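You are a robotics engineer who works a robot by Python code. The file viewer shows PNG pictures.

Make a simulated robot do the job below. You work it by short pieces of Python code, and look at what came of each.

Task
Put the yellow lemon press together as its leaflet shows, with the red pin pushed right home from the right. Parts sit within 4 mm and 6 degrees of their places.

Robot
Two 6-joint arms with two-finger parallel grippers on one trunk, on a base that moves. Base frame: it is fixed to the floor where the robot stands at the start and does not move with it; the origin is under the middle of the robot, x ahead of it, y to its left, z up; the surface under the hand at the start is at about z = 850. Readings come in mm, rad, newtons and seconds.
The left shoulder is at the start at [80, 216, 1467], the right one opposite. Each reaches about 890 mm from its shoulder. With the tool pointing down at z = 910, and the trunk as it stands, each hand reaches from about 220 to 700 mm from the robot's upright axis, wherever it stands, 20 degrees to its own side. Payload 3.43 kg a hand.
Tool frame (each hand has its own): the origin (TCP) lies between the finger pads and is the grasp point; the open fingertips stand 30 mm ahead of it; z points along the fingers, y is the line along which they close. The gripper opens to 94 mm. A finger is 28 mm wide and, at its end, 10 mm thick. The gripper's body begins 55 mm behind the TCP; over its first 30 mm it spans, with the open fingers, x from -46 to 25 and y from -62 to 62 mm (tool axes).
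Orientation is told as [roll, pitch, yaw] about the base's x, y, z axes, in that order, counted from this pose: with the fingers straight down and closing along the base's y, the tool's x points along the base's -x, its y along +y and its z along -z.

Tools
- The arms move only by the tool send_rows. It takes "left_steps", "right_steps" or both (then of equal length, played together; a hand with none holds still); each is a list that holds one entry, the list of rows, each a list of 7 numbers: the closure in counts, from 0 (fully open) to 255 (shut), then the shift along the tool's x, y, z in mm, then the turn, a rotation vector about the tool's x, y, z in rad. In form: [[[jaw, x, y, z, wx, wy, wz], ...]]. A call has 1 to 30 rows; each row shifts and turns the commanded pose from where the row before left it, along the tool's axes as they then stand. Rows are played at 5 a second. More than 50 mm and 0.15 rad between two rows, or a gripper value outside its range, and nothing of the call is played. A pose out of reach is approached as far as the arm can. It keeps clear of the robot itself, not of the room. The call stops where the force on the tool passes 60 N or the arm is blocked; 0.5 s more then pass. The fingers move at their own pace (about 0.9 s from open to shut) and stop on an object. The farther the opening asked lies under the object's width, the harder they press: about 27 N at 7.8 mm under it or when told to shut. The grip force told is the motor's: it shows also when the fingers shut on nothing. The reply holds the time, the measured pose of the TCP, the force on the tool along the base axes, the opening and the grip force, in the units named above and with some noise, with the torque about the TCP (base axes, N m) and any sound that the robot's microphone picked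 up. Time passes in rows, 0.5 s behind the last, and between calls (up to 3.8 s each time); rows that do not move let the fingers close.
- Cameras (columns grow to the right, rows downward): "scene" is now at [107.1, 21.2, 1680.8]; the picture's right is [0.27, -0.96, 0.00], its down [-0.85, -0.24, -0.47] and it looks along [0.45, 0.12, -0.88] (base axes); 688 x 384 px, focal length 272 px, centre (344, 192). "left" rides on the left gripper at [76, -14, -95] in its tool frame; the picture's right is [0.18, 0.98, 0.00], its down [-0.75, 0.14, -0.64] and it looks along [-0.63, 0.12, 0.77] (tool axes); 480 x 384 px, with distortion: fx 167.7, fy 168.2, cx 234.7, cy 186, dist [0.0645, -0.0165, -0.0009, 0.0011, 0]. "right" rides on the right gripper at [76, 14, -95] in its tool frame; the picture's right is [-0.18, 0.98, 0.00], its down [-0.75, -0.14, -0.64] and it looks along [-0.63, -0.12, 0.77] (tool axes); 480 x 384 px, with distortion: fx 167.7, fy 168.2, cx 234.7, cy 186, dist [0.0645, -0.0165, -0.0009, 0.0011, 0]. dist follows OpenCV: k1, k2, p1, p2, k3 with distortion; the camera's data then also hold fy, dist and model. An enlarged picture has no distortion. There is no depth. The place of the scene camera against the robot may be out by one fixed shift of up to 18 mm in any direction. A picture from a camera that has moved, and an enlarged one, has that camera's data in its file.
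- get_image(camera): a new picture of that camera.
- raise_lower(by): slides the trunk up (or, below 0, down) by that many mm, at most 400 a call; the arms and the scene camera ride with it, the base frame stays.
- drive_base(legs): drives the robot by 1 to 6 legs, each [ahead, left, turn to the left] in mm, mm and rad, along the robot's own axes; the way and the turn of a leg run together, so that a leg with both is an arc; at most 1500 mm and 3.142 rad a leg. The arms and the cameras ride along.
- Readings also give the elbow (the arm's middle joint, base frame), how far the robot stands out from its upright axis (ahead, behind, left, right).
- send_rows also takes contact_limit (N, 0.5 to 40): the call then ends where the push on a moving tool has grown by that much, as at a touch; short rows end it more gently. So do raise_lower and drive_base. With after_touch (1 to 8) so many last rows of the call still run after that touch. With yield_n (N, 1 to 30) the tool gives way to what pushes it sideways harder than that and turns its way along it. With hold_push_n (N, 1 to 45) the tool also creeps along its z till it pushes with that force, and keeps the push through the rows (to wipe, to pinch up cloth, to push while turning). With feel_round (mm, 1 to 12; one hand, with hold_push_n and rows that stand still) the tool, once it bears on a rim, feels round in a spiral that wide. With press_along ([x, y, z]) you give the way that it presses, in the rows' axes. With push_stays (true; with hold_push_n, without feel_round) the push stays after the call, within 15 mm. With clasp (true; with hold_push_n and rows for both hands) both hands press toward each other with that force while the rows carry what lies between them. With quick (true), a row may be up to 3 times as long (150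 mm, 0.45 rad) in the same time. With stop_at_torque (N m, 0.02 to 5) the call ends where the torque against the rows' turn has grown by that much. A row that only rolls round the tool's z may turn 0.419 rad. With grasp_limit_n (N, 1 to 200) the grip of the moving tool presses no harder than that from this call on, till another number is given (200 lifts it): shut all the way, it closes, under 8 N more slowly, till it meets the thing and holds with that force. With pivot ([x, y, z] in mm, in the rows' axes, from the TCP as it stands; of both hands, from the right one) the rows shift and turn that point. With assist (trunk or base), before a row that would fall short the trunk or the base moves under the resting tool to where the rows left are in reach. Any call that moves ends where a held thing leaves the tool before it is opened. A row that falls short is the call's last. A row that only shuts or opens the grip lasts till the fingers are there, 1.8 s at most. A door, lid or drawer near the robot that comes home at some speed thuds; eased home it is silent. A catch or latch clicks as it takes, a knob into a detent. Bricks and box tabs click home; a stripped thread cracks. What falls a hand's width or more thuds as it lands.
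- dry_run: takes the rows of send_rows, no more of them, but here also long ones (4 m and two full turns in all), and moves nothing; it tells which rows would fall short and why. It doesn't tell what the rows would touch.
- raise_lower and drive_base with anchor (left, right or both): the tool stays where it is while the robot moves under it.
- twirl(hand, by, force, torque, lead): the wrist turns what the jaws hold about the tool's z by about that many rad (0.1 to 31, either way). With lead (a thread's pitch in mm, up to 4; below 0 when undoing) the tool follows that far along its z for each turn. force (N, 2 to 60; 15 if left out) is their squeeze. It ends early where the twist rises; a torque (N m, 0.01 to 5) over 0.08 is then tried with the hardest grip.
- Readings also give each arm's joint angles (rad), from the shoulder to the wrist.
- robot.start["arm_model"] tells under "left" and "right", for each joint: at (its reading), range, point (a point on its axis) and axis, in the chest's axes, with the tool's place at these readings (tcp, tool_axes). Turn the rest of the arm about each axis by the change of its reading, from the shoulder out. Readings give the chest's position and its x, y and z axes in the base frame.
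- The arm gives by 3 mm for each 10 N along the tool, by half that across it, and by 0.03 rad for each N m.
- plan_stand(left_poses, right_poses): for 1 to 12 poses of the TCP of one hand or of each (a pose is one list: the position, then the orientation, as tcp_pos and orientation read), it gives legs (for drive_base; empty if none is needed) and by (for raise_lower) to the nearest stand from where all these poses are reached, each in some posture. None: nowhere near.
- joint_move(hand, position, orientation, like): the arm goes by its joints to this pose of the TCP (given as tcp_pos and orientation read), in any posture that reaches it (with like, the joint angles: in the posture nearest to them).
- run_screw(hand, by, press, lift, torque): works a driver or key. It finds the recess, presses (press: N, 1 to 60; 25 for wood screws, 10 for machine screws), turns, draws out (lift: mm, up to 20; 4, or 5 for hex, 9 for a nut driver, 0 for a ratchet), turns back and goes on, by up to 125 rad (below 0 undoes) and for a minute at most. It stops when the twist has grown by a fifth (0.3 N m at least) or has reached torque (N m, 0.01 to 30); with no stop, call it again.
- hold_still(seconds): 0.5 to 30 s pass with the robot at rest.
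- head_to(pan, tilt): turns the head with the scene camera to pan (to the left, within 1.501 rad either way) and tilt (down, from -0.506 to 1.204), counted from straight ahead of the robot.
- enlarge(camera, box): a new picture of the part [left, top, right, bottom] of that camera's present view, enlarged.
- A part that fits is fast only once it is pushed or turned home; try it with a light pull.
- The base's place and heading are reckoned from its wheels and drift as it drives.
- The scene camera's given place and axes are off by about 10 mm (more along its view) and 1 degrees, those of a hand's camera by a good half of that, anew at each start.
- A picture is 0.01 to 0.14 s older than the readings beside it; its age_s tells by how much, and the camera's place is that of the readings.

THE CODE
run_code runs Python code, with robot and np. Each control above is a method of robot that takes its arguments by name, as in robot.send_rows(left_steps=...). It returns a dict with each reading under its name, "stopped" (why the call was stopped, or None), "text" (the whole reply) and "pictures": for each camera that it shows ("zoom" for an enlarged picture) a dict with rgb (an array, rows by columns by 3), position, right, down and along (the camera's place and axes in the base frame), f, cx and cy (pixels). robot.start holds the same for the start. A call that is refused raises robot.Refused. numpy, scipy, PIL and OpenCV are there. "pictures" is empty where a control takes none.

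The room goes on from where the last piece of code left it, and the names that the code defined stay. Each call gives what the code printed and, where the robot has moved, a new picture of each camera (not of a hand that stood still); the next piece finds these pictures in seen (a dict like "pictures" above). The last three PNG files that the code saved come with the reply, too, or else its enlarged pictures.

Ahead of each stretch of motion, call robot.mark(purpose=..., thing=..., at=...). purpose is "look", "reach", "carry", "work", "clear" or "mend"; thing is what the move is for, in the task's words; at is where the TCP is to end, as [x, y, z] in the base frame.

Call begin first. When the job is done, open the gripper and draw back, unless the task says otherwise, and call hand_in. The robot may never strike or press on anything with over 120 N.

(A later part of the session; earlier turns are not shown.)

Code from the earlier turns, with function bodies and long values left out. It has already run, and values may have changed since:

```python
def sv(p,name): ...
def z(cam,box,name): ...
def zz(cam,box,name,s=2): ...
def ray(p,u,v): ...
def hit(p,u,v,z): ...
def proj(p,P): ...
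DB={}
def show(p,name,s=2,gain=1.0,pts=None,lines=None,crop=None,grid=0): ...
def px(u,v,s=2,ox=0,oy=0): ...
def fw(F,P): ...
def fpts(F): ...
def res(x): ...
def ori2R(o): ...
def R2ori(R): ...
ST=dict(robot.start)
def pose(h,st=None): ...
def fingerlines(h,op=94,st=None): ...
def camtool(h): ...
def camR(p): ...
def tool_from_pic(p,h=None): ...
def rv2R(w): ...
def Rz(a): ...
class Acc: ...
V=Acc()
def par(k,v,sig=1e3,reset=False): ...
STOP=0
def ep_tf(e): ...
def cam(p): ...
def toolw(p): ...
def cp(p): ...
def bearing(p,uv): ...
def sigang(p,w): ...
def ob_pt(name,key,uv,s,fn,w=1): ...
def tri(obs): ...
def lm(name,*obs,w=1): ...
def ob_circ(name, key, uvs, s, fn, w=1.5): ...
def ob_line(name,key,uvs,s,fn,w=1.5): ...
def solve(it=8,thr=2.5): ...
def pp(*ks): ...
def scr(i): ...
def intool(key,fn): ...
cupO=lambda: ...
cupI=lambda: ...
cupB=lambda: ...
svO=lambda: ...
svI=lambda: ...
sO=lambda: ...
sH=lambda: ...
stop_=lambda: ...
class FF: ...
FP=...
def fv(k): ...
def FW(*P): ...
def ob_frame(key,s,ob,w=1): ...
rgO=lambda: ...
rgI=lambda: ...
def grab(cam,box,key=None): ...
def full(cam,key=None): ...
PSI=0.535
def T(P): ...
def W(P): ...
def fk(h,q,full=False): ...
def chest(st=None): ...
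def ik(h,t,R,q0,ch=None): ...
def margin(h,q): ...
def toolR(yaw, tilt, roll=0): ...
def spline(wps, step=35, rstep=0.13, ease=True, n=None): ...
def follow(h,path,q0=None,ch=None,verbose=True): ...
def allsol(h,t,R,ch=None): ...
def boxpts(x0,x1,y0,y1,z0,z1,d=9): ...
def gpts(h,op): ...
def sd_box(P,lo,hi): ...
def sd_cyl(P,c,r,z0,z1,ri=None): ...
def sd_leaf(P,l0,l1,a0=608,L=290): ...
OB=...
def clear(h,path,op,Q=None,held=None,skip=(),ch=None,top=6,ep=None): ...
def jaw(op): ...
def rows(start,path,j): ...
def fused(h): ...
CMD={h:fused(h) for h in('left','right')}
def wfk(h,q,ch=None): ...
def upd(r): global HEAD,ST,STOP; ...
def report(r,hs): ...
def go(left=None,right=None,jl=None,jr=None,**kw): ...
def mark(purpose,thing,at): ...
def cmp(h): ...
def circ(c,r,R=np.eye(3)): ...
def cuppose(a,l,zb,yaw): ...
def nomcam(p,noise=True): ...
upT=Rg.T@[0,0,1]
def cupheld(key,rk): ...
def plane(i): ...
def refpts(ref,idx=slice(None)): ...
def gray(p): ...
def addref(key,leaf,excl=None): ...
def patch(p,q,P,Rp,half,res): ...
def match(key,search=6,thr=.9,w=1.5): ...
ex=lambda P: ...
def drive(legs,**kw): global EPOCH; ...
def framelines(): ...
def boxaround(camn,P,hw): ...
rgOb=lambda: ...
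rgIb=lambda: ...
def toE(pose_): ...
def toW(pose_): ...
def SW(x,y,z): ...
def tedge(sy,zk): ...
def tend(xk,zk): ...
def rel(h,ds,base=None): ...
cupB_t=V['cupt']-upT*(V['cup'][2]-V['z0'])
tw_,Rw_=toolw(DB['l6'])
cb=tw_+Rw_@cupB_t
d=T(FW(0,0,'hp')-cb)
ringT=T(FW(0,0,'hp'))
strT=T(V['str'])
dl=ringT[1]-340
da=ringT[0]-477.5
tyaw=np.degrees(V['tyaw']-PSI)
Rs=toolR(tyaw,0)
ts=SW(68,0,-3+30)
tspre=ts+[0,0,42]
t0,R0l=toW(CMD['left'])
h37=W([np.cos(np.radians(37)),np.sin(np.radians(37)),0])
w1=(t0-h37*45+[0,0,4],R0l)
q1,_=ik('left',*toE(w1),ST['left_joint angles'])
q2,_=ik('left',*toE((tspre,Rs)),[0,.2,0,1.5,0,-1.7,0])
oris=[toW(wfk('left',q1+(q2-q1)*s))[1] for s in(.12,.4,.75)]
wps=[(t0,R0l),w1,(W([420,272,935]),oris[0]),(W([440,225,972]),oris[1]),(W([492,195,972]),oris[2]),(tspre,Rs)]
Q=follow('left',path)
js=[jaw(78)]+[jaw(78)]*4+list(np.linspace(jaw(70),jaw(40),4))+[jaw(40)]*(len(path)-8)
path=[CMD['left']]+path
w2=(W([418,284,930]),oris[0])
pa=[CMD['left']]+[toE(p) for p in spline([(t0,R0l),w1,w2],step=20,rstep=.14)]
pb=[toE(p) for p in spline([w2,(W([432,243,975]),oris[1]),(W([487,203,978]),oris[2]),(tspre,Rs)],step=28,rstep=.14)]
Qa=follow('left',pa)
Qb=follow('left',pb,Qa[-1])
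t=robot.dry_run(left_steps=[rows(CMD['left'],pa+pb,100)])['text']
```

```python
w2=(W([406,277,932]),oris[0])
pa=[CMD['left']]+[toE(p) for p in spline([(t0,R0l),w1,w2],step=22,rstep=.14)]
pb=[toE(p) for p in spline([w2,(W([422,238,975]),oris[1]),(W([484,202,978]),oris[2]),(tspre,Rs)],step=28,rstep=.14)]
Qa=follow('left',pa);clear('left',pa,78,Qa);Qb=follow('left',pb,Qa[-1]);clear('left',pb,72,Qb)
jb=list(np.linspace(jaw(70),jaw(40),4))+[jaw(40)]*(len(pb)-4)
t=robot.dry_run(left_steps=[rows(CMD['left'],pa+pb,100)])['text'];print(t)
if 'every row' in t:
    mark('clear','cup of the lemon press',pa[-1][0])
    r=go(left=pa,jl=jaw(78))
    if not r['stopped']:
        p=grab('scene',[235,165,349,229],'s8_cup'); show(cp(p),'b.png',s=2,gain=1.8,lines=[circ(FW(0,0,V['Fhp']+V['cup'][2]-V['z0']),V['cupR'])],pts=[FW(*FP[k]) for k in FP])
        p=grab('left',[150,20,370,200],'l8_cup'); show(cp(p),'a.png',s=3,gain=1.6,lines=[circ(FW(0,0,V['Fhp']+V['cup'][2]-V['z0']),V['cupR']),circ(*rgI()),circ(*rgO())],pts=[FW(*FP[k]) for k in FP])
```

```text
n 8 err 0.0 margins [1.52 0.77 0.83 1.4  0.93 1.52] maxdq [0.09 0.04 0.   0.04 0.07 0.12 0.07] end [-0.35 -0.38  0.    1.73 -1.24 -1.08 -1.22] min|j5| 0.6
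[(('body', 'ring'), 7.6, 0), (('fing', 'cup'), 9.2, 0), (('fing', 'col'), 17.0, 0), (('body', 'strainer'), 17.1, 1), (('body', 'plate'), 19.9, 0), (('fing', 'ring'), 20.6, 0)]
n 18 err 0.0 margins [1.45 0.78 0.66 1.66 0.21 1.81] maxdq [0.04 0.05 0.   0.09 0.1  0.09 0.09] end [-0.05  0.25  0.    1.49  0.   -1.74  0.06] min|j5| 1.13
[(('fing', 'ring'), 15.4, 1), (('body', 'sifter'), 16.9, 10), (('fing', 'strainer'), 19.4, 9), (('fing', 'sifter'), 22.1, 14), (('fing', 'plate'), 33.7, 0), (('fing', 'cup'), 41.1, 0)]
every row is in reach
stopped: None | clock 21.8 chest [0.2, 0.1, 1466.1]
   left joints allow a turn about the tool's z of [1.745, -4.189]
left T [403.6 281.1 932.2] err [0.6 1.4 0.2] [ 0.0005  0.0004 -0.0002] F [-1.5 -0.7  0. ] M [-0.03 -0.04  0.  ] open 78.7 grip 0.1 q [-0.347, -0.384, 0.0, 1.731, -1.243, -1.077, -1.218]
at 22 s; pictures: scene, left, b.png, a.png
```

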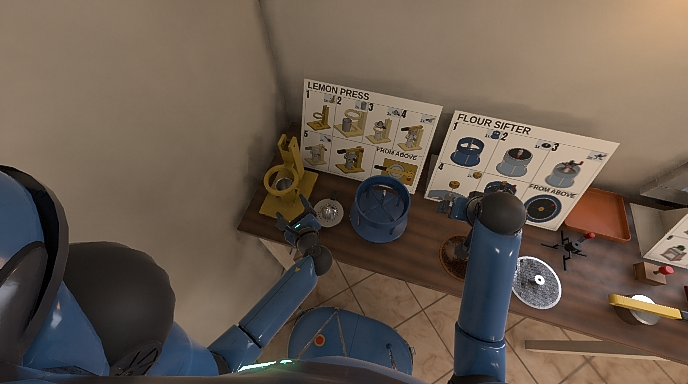

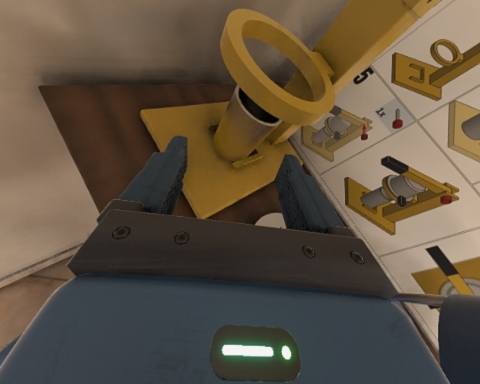

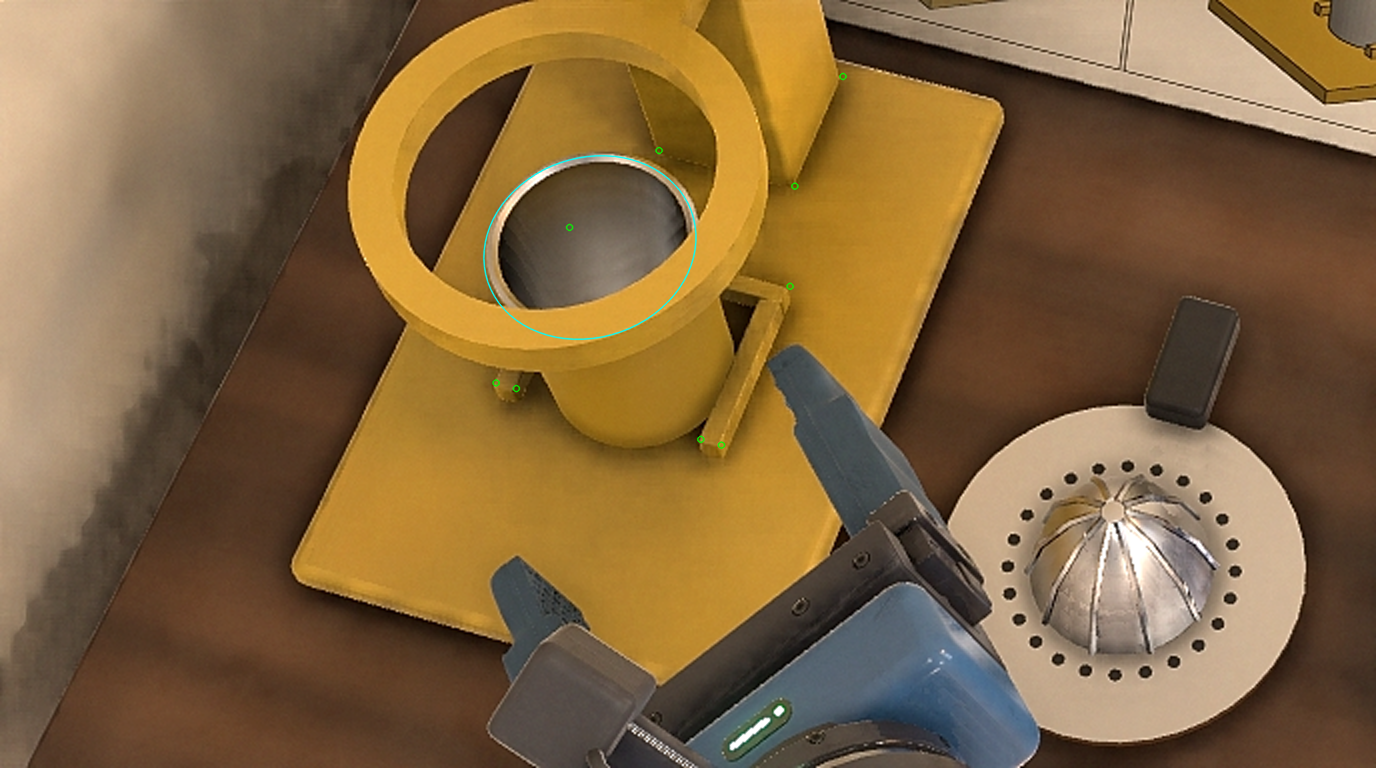

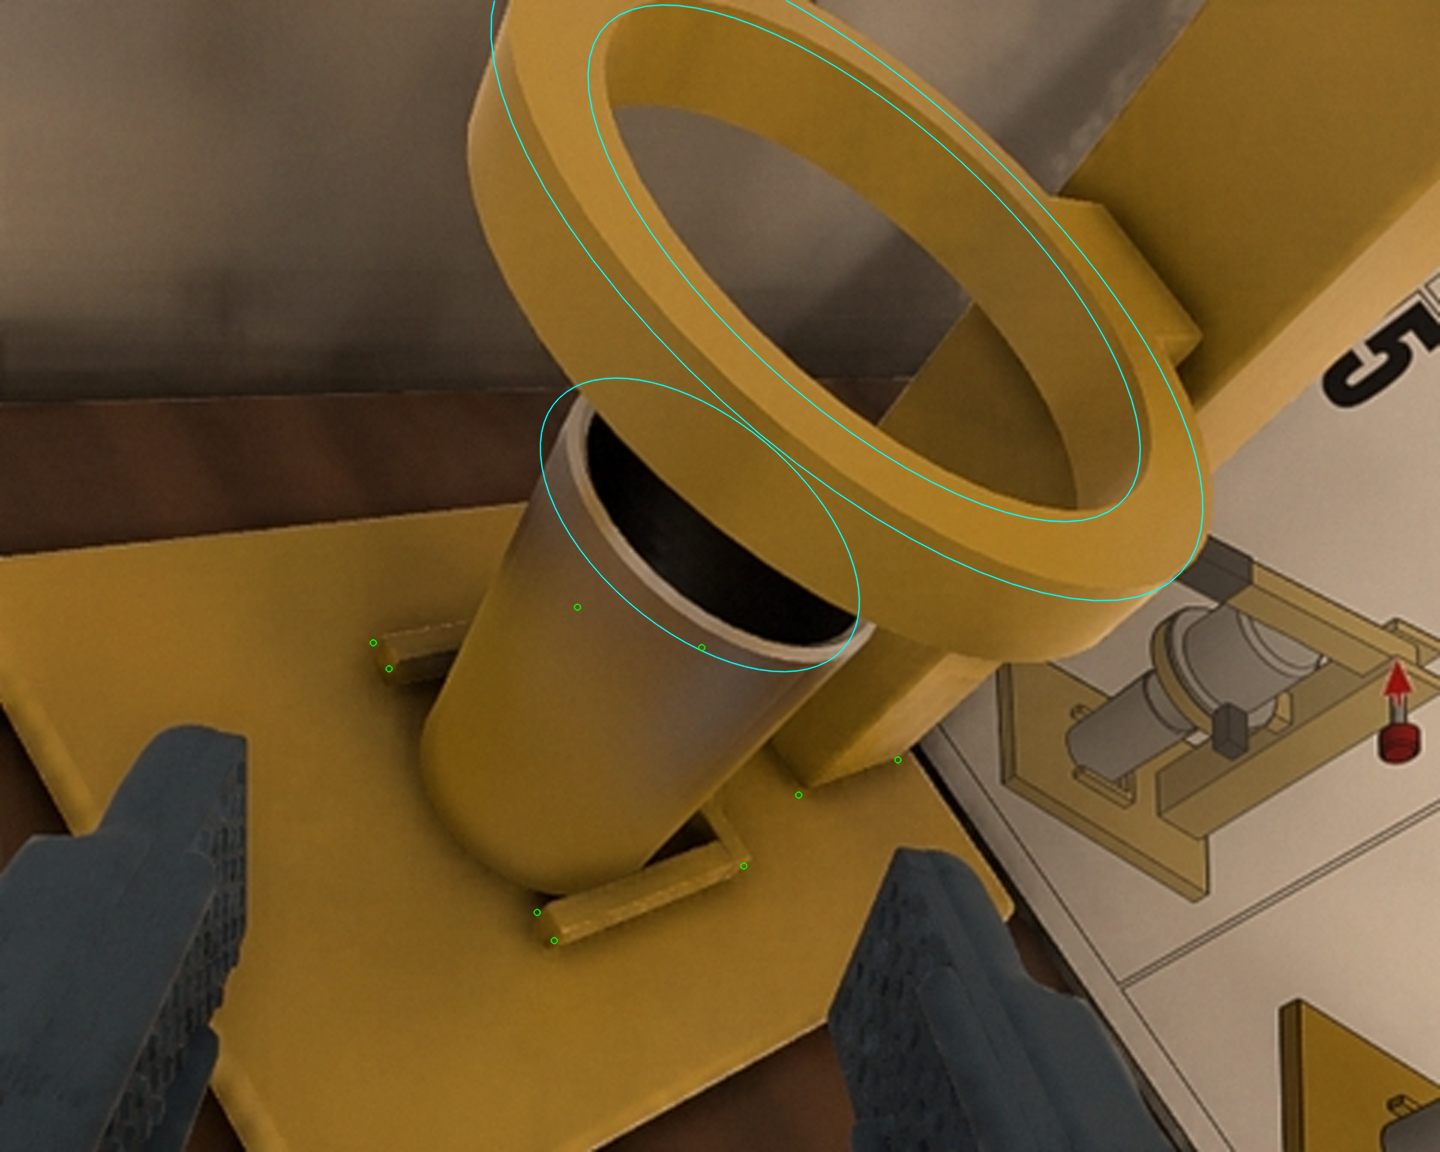

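```python
full('left','l8');grab('left',[290,0,480,240],'l8_a');match('l8_a')
ob_pt('Lscr2','s8_cup',(800,606),2,intool('l8',lambda:scr(2)));ob_pt('Lscr3','s8_cup',(861,559),2,intool('l8',lambda:scr(3)))
ob_circ('rgI','l8_cup',[(604,65),(1080,510),(1151,440),(875,424)],3,rgI,w=2)
p=grab('left',[380,225,480,330],'l8_top'); show(cp(p),'c.png',s=2,gain=1.6)
mark('reach','strainer cone, by its tab',toE((ts,Rs))[0])
r=go(left=pb,jl=jb)
full('left','l9');grab('left',[0,120,480,384],'l9_a');match('l9',thr=.85,w=2.5);solve()
def tablines():
    b=[SW(x,y,z_) for z_ in(V['tz1'],) for x,y in((V['tx0'],V['tw']),(V['tx1'],V['tw']),(V['tx1'],-V['tw']),(V['tx0'],-V['tw']),(V['tx0'],V['tw']))];return [np.array(b)]
p=grab('left',[110,0,370,208],'l9_str'); show(cp(p),'a.png',s=3,gain=1.6,lines=[circ(*sO()),circ(*sH())]+tablines(),pts=[stop_()])
```

```text
l8_a matched 28 [0.3 1.2]
stopped: None | clock 26.0 chest [0.4, 0.1, 1466.1]
   left joints allow a turn about the tool's z of [2.967, -2.967]
left T [523.  192.2 935.9] err [ 0.1 -0.5 -0.6] [ 0.0046 -0.     -0.0037] F [-0.3  0.5 -0.1] M [-0.01  0.05 -0.02] open 40.1 grip 0.0 q [-0.054, 0.248, 0.0, 1.491, -0.003, -1.738, 0.054]
l9 matched 0 
cost 94.0 iters 5 N 272
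  big tip3@l0_f [0.4 3.1]
at 26 s; pictures: scene, left, c.png, a.png
```

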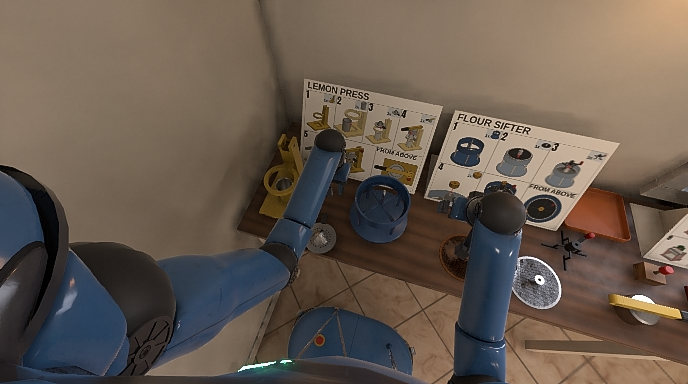

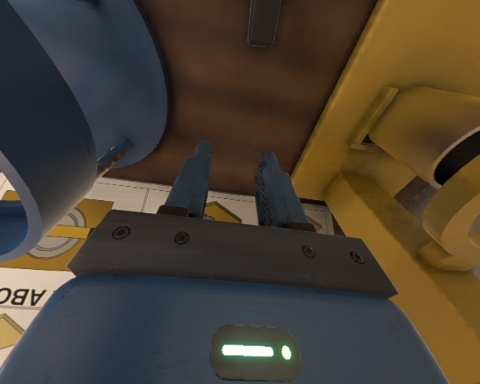

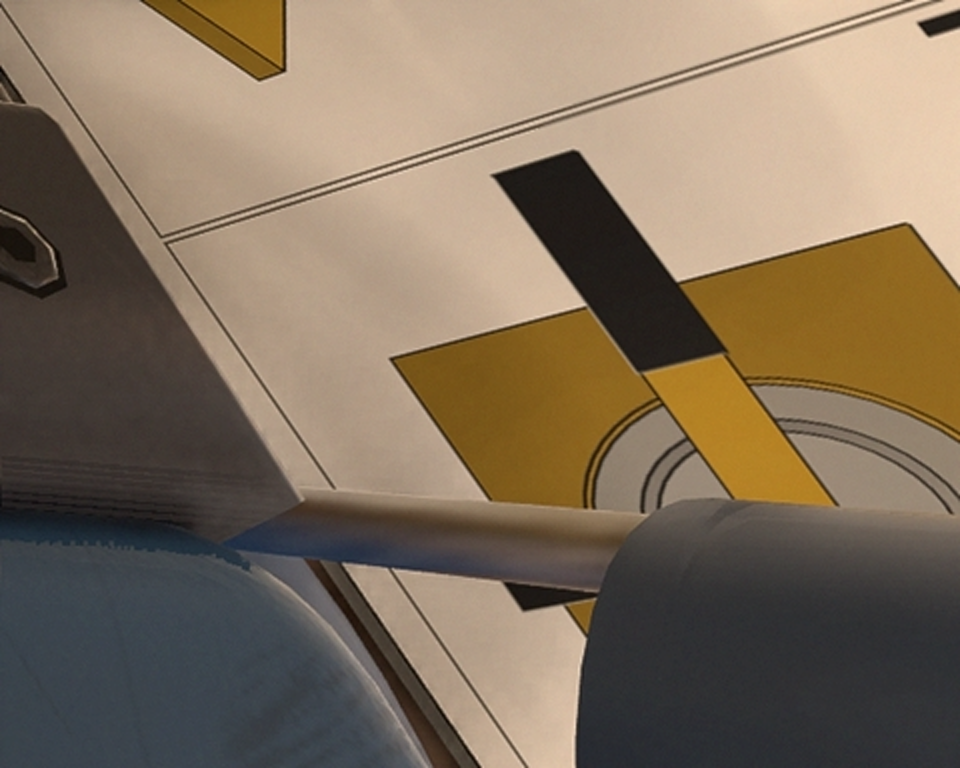

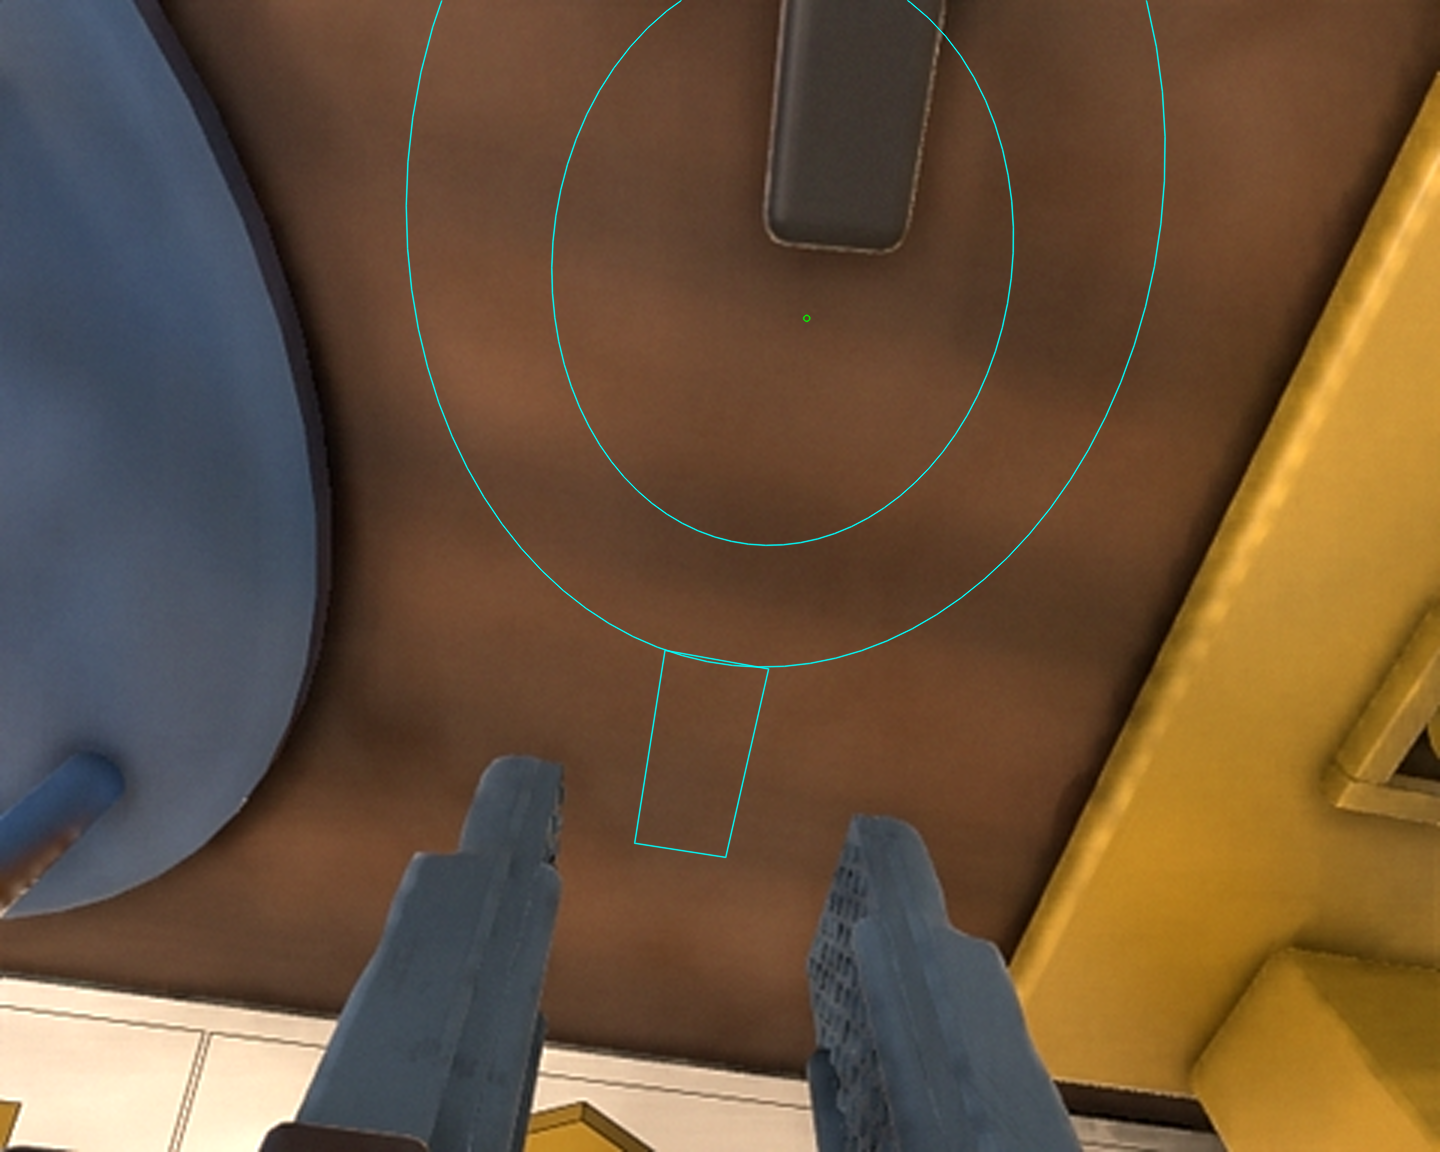

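```python
print(r['text'])
p=grab('scene',[265,200,379,264],'s9_str'); show(cp(p),'a.png',s=2,gain=1.8,lines=[circ(*sO())],pts=[FW(*FP[k]) for k in FP])
p=grab('scene',[230,120,470,270],'s9_all'); show(cp(p),'b.png',s=2,gain=1.8,lines=[circ(*rgO()),circ(W([499,30,977]),80),circ(FW(0,0,V['Fhp']+V['cup'][2]-V['z0']),V['cupR'])],pts=[FW(*FP[k]) for k in FP])
p=grab('left',[220,0,310,72],'l9_tab'); show(cp(p),'c.png',s=2,gain=1.8)
```

```text
clock: 26.0
left_tcp_pos: [352.7, 432.0, 935.6]
left_orientation: [0.004, -0.001, 0.535]
left_contact_force: [-0.5, 0.3, -0.1]
left_ft_torque: [-0.03, 0.04, -0.02]
left_opening: 40.1
left_finger_force: 0.0
left_joint angles: [-0.054, 0.248, 0.0, 1.491, -0.003, -1.738, 0.054]
left_elbow: [68.5, 282.8, 1125.1]
right_tcp_pos: [491.4, 97.2, 1062.4]
right_orientation: [-0.001, -0.436, 0.54]
right_contact_force: [0.4, -0.3, -0.6]
right_ft_torque: [0.0, -0.01, -0.02]
right_opening: 93.7
right_finger_force: 0.1
right_joint angles: [-0.152, -0.035, 0.0, 2.197, -0.063, -1.731, 0.126]
right_elbow: [198.8, -128.4, 1106.1]
left joints allow a turn about the tool's z of: [2.967, -2.967]
trunk travel left (down, up): [-798.0, 42.0]
robot x, y, heading: [-1.8, -0.8, 0.536]
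stands out: [570.0, 392.0, 366.0, 367.0]
chest position: [0.4, 0.1, 1466.1]
chest axes: [[0.8596, 0.511, -0.0002], [-0.511, 0.8596, 0.0001], [0.0002, 0.0, 1.0]]
head pan, tilt: [0.269, 1.084]
at 26 s; pictures: a.png, b.png, c.png
```

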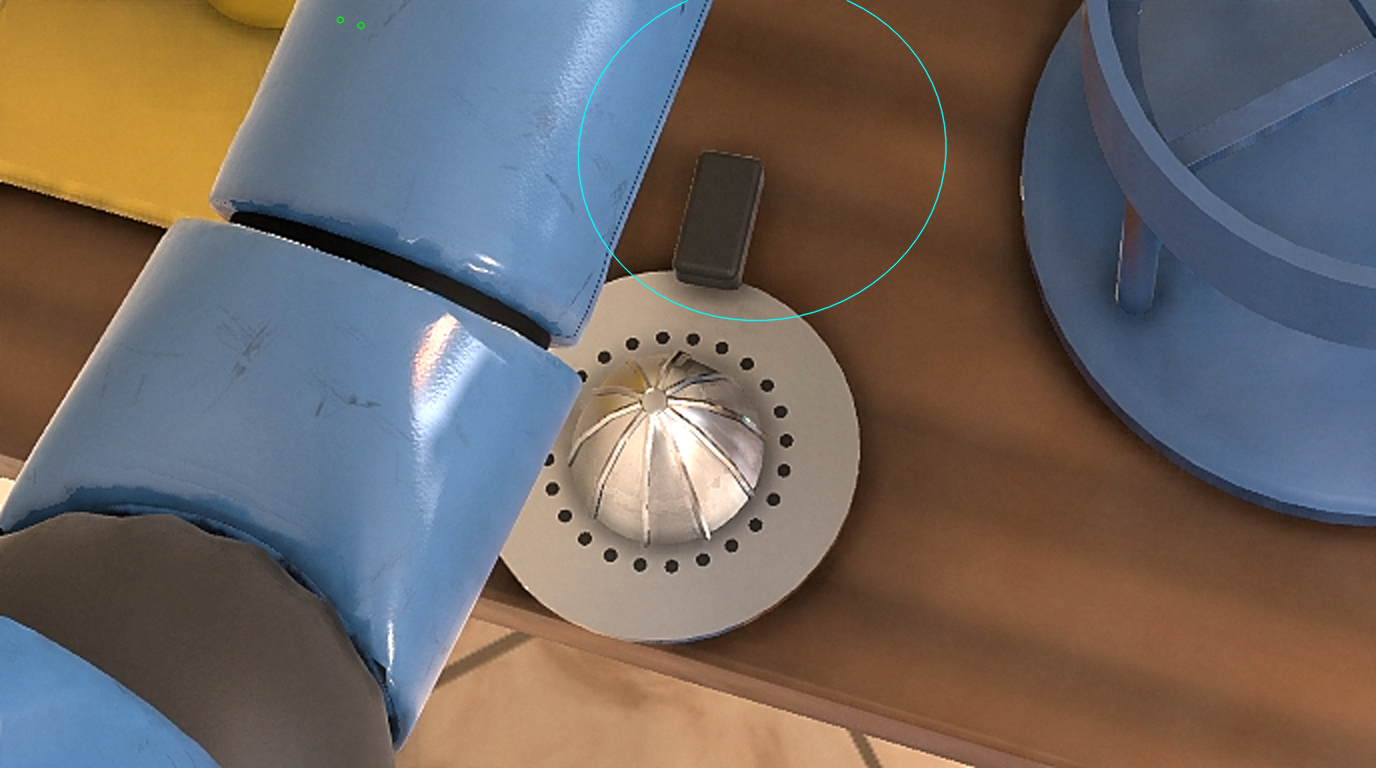

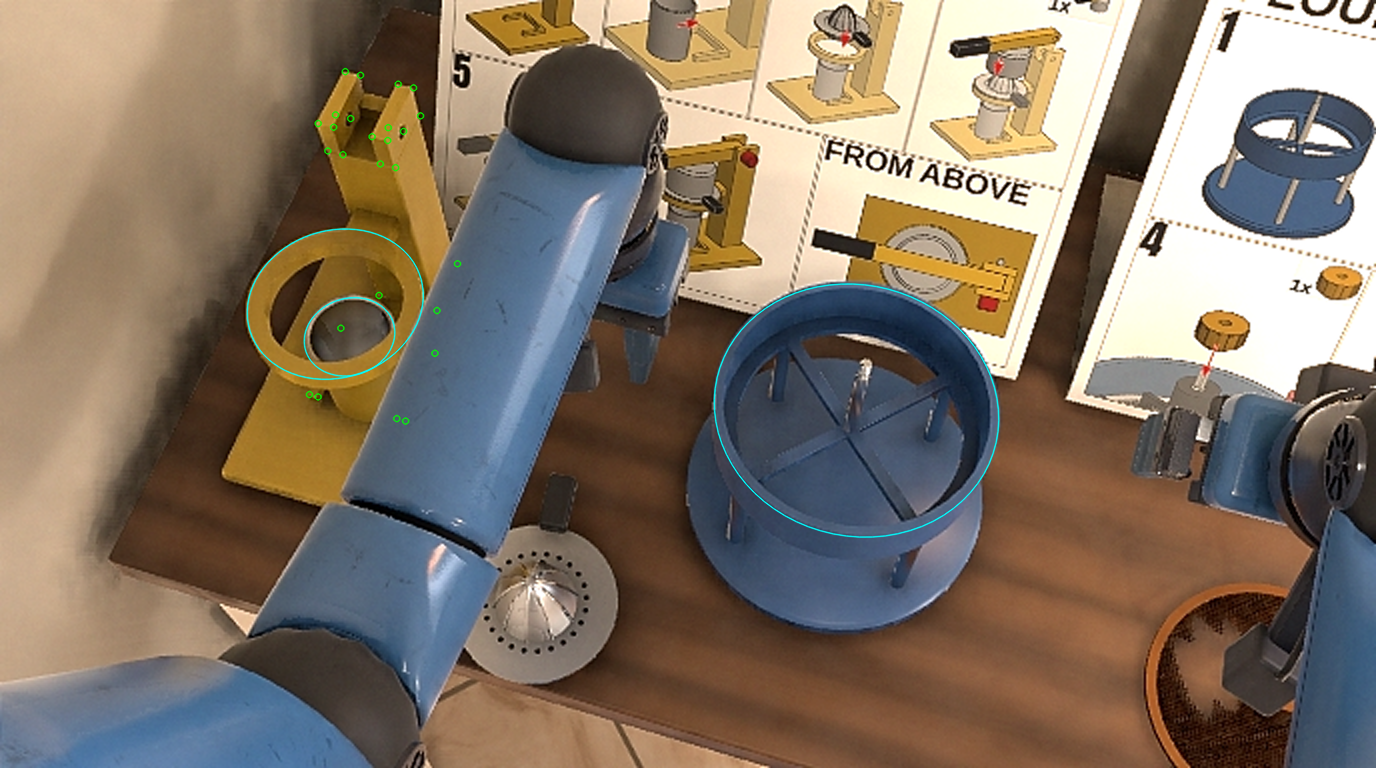

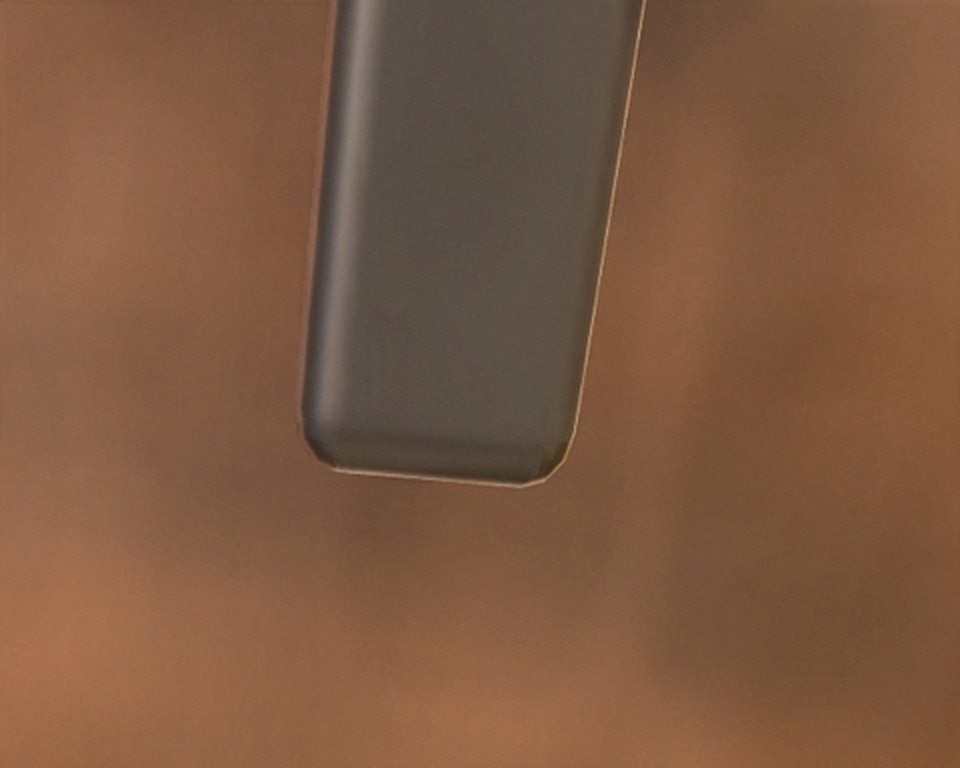

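```python
par('str2',W([372,192,0])[:2]);par('tyaw2',PSI,.5)
def SW2(x,y,z): return np.array([*V['str2'],V['str'][2]])+Rz(V['tyaw2'])@np.array([x,y,z])
def mk(S):
    return dict(O=lambda:(S(0,0,0),V['strR']),H=lambda:(S(0,0,0),V['strH']),top=lambda:S(0,0,V['strtop']-V['str'][2]),
      edge=lambda sy,zk:(lambda:(S(40,sy*V['tw'],V[zk]),S(80,sy*V['tw'],V[zk]))),end=lambda xk,zk:(lambda:(S(V[xk],-8,V[zk]),S(V[xk],8,V[zk]))))
m2=mk(SW2)
ob_circ('sO','s9_str',[(860,440),(670,640),(660,271),(520,581)],2,m2['O'])
ob_circ('sH','s9_str',[(604,357),(662,338),(722,348),(767,385),(786,440),(773,499),(731,546),(671,566),(610,556),(565,516)],2,m2['H'])
ob_pt('stop','s9_str',(654,401),2,m2['top'])
ob_line('tLt','s9_str',[(697,165),(675,258)],2,m2['edge'](1,'tz1'));ob_line('tRb','s9_str',[(763,185),(742,280)],2,m2['edge'](-1,'tz0'));ob_line('tE','s9_str',[(710,151),(755,157)],2,m2['end']('tx1','tz1'))
ob_line('tLt','l9_tab',[(644,10),(578,420)],2,m2['edge'](1,'tz1'),w=2);ob_line('tRt','l9_tab',[(330,10),(300,410)],2,m2['edge'](-1,'tz1'),w=2);ob_line('tE','l9_tab',[(345,472),(515,487)],2,m2['end']('tx1','tz1'),w=2)
ob_frame('l9_str',3,dict(gBR=(1336,806),cFR=(1292,950),cBR=(1193,1072)),w=3)
grab('left',[0,170,130,330],'l9_b');match('l9_b')
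solve();print(T(SW2(0,0,0)),np.degrees(V['tyaw2']-PSI));pp('tyaw2','tw','n_left_%d'%STOP)
strT=T(SW2(0,0,0));tyaw=np.degrees(V['tyaw2']-PSI)
def via(h,key,target):
    # command that takes the tool from its seen pose to a wanted world pose
    tw_,Rw_=toE(toolw(DB[key]));tc,Rc=CMD[h];t,R=toE(target);return t+(tc-tw_),(Rc@Rw_.T)@R
Rs=toolR(tyaw,0);ts=SW2(68,0,27)
g=via('left','l9',(ts,Rs))
path=spline([CMD['left'],(g[0]+W([22,0,28]),g[1]),(g[0]+W([3,0,9]),g[1]),g],step=20);Q=follow('left',path);clear('left',path,40,Q)
print(robot.dry_run(left_steps=[rows(CMD['left'],path,150)])['text'])
```

```text
l9_b matched 0 
cost 106.2 iters 4 N 281
  big tip3@l0_f [0.3 3. ]
[370.11722646 185.39133774 867.63048387] 6.022286555660511
tyaw2 [0.6401] +- [0.007]
tw [8.9] +- [0.2]
n_left_9 [ 0.143  -0.154  -0.0665 -0.0001 -0.0001 -0.0007] +- [0.549 0.626 0.74  0.001 0.001 0.001]
n 7 err 0.0 margins [1.81 1.15 0.86 2.86 0.24 2.84] maxdq [0.   0.05 0.   0.06 0.   0.03 0.03] end [-0.05 -0.    0.    1.68  0.01 -1.67  0.16] min|j5| 1.67
[(('fing', 'strainer'), 3.4, 6), (('fing', 'table'), 14.8, 6), (('body', 'sifter'), 18.6, 2), (('body', 'ring'), 29.3, 6), (('fing', 'sifter'), 38.1, 0), (('fing', 'plate'), 45.3, 6)]
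every row is in reach
at 26 s; pictures: scene, 149_zoom.png
```

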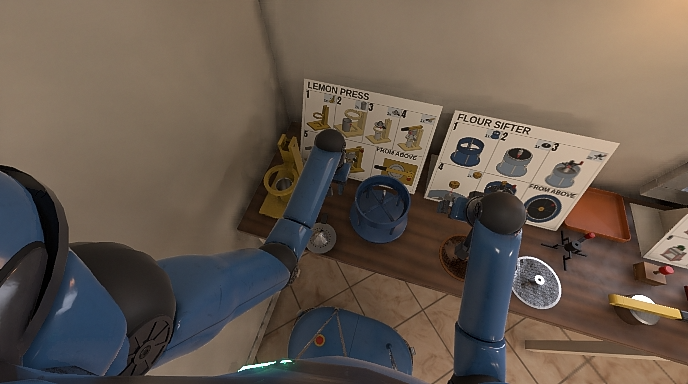

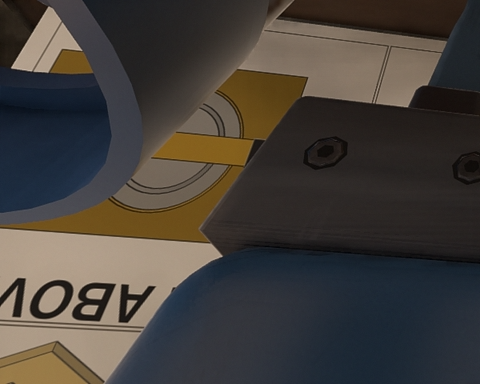

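```python
mark('reach','strainer cone, by its tab',g[0])
r=go(left=path,jl=jaw(40))
full('left','l10')
def tablines(S):
    return [np.array([S(x,y,V['tz1']) for x,y in((V['tx0'],V['tw']),(V['tx1'],V['tw']),(V['tx1'],-V['tw']),(V['tx0'],-V['tw']),(V['tx0'],V['tw']))])]
p=grab('left',[130,0,370,192],'l10_str'); show(cp(p),'a.png',s=3,gain=1.6,lines=[circ(*m2['O']()),circ(*m2['H']())]+tablines(SW2),pts=[m2['top']()])
```

```text
stopped: None | clock 27.9 chest [0.5, 0.2, 1466.1]
   left joints allow a turn about the tool's z of [3.142, -2.793]
left T [434.  195.6 894.9] err [-1.2 -0.3 -0. ] [ 0.0027  0.0022 -0.0008] F [ 0.5 -0.9 -0.6] M [ 0.01 -0.01  0.05] open 40.1 grip 0.0 q [-0.054, -0.005, 0.0, 1.677, 0.003, -1.672, 0.159]
at 28 s; pictures: scene, left, a.png
```

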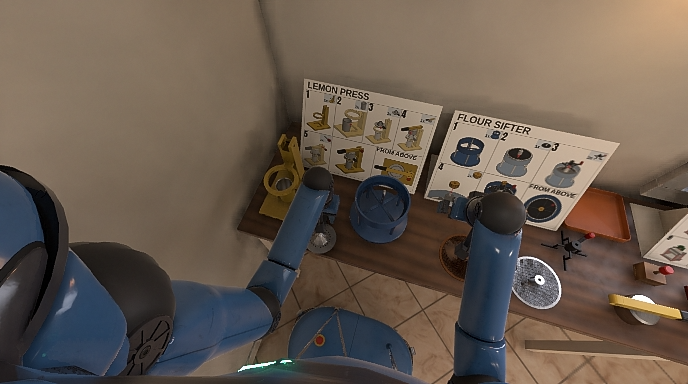

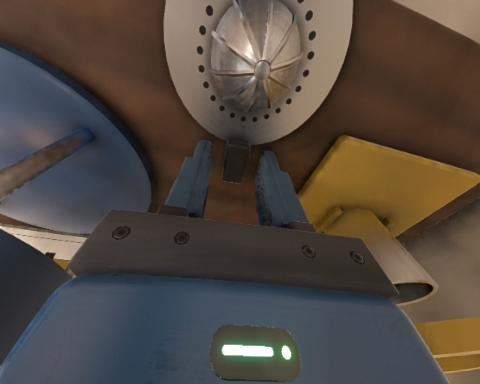

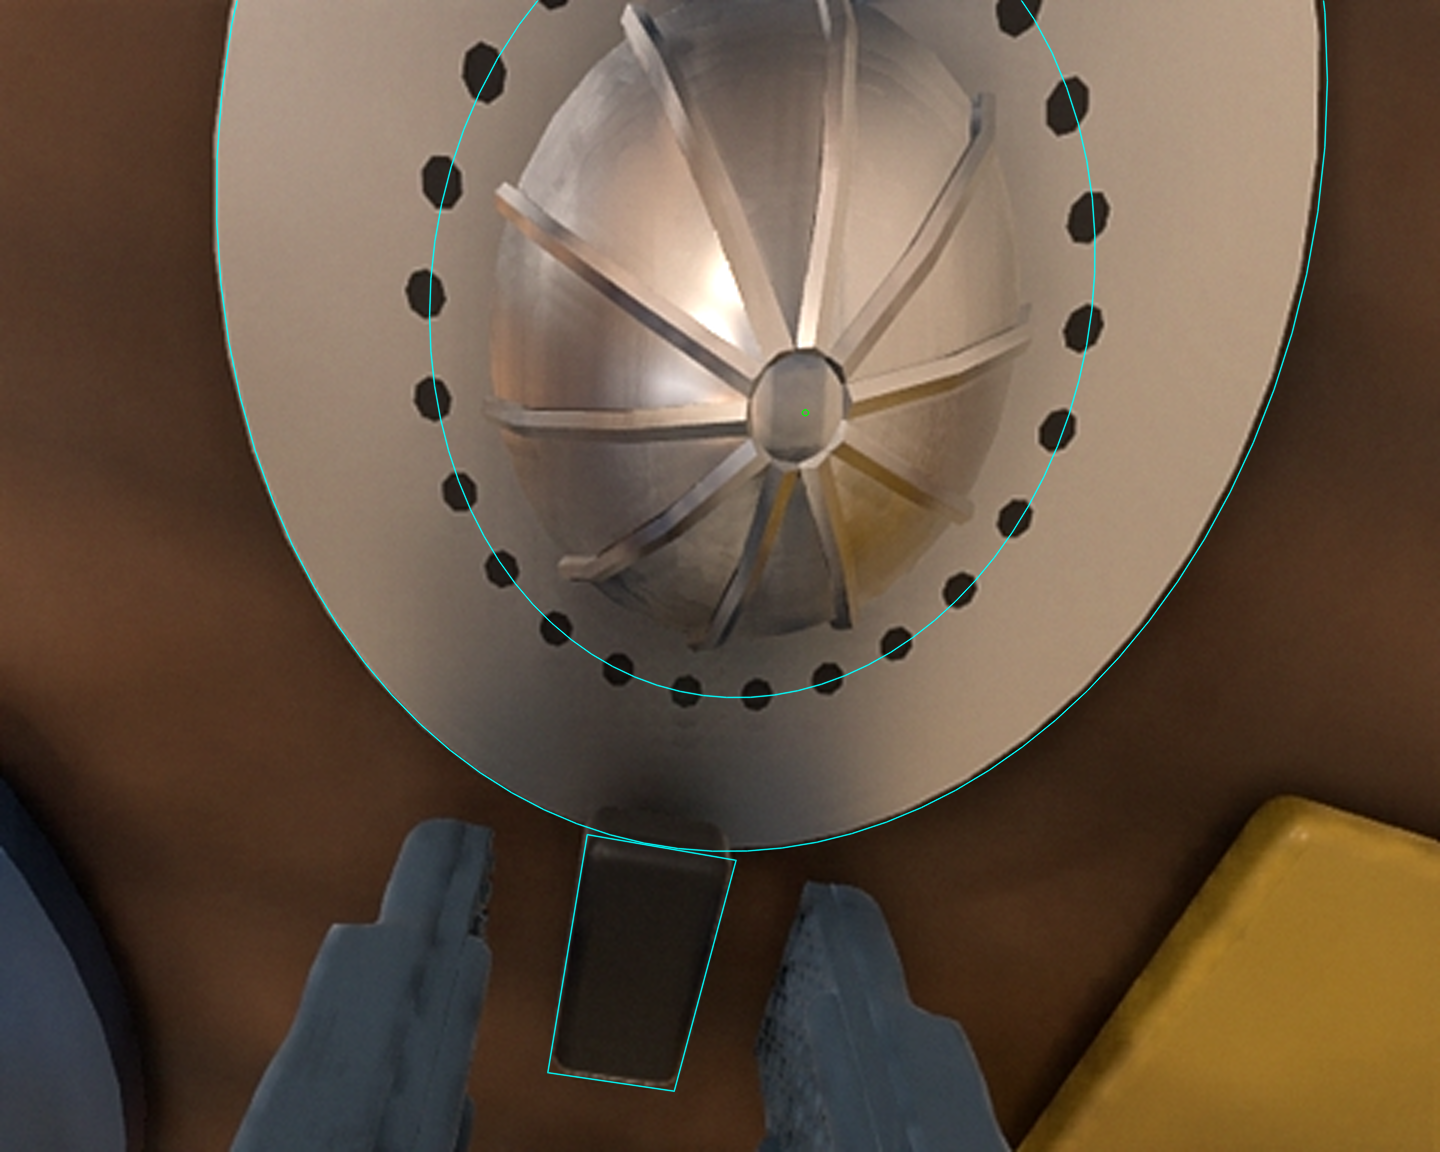

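```python
ob_circ('sH','l10_str',[(484,73),(426,293),(459,492),(556,628),(686,691),(827,678),(960,590),(1057,430),(1088,216),(1067,105)],3,m2['H'])
ob_circ('sO','l10_str',[(215,180),(1320,90),(1000,757)],3,m2['O']);ob_pt('stop','l10_str',(799,409),3,m2['top'])
solve()
r=go(left=[CMD['left']],jl=255)
def lift(by,**kw):
    z0_=ST['chest position'][2];r=robot.raise_lower(by=by,**kw);upd(r);dz=ST['chest position'][2]-z0_
    for h in('left','right'): CMD[h]=(CMD[h][0]+[0,0,dz],CMD[h][1])
    report(r,['left','right']);return r
if 12<ST['left_opening']<22:
    mark('carry','strainer cone',toE((FW(0,-68,V['Fzr']+29),Rs))[0])
    r=lift(40)
    full('left','l11')
    p=grab('left',[130,0,370,192],'l11_str'); show(cp(p),'a.png',s=3,gain=1.6)
    p=grab('scene',[265,195,379,259],'s11_str'); show(cp(p),'b.png',s=2,gain=1.8)
```

```text
cost 108.9 iters 2 N 287
  big tip3@l0_f [0.3 2.8]
stopped: None | clock 28.6 chest [0.3, 0.1, 1466.1]
   left_mean force [0.36, 0.14, -0.03]
   right_mean force [0.12, -0.07, 0.16]
   left joints allow a turn about the tool's z of [3.142, -2.793]
left T [434.2 195.6 894.6] err [-1.1 -0.3 -0.3] [ 0.003   0.0022 -0.0007] F [ 0.1 -0.8 -0.7] M [ 0.03  0.02 -0.03] open 17.4 grip 27.3 q [-0.054, -0.003, 0.0, 1.676, 0.003, -1.672, 0.161]
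stopped: None | clock 29.7 chest [1.4, -0.9, 1506.8]
left T [434.  196.8 934.9] err [-1.2  1.  -0.7] [ 0.0026  0.0006 -0.0014] F [-0.8  0.1 -1.4] M [ 0.   -0.07 -0.02] open 17.3 grip 26.8 q [-0.052, -0.007, 0.0, 1.679, 0.003, -1.67, 0.157]
right T [ 471.8 -168.2 1102.8] err [-0.2 -0.6 -0.6] [-0.0015 -0.0001 -0.0002] F [-0.4 -1.   0.6] M [-0.02 -0.02  0.03] open 93.7 grip 0.0 q [-0.152, -0.035, 0.0, 2.196, -0.063, -1.73, 0.124]
at 30 s; pictures: scene, right, left, a.png, b.png
```

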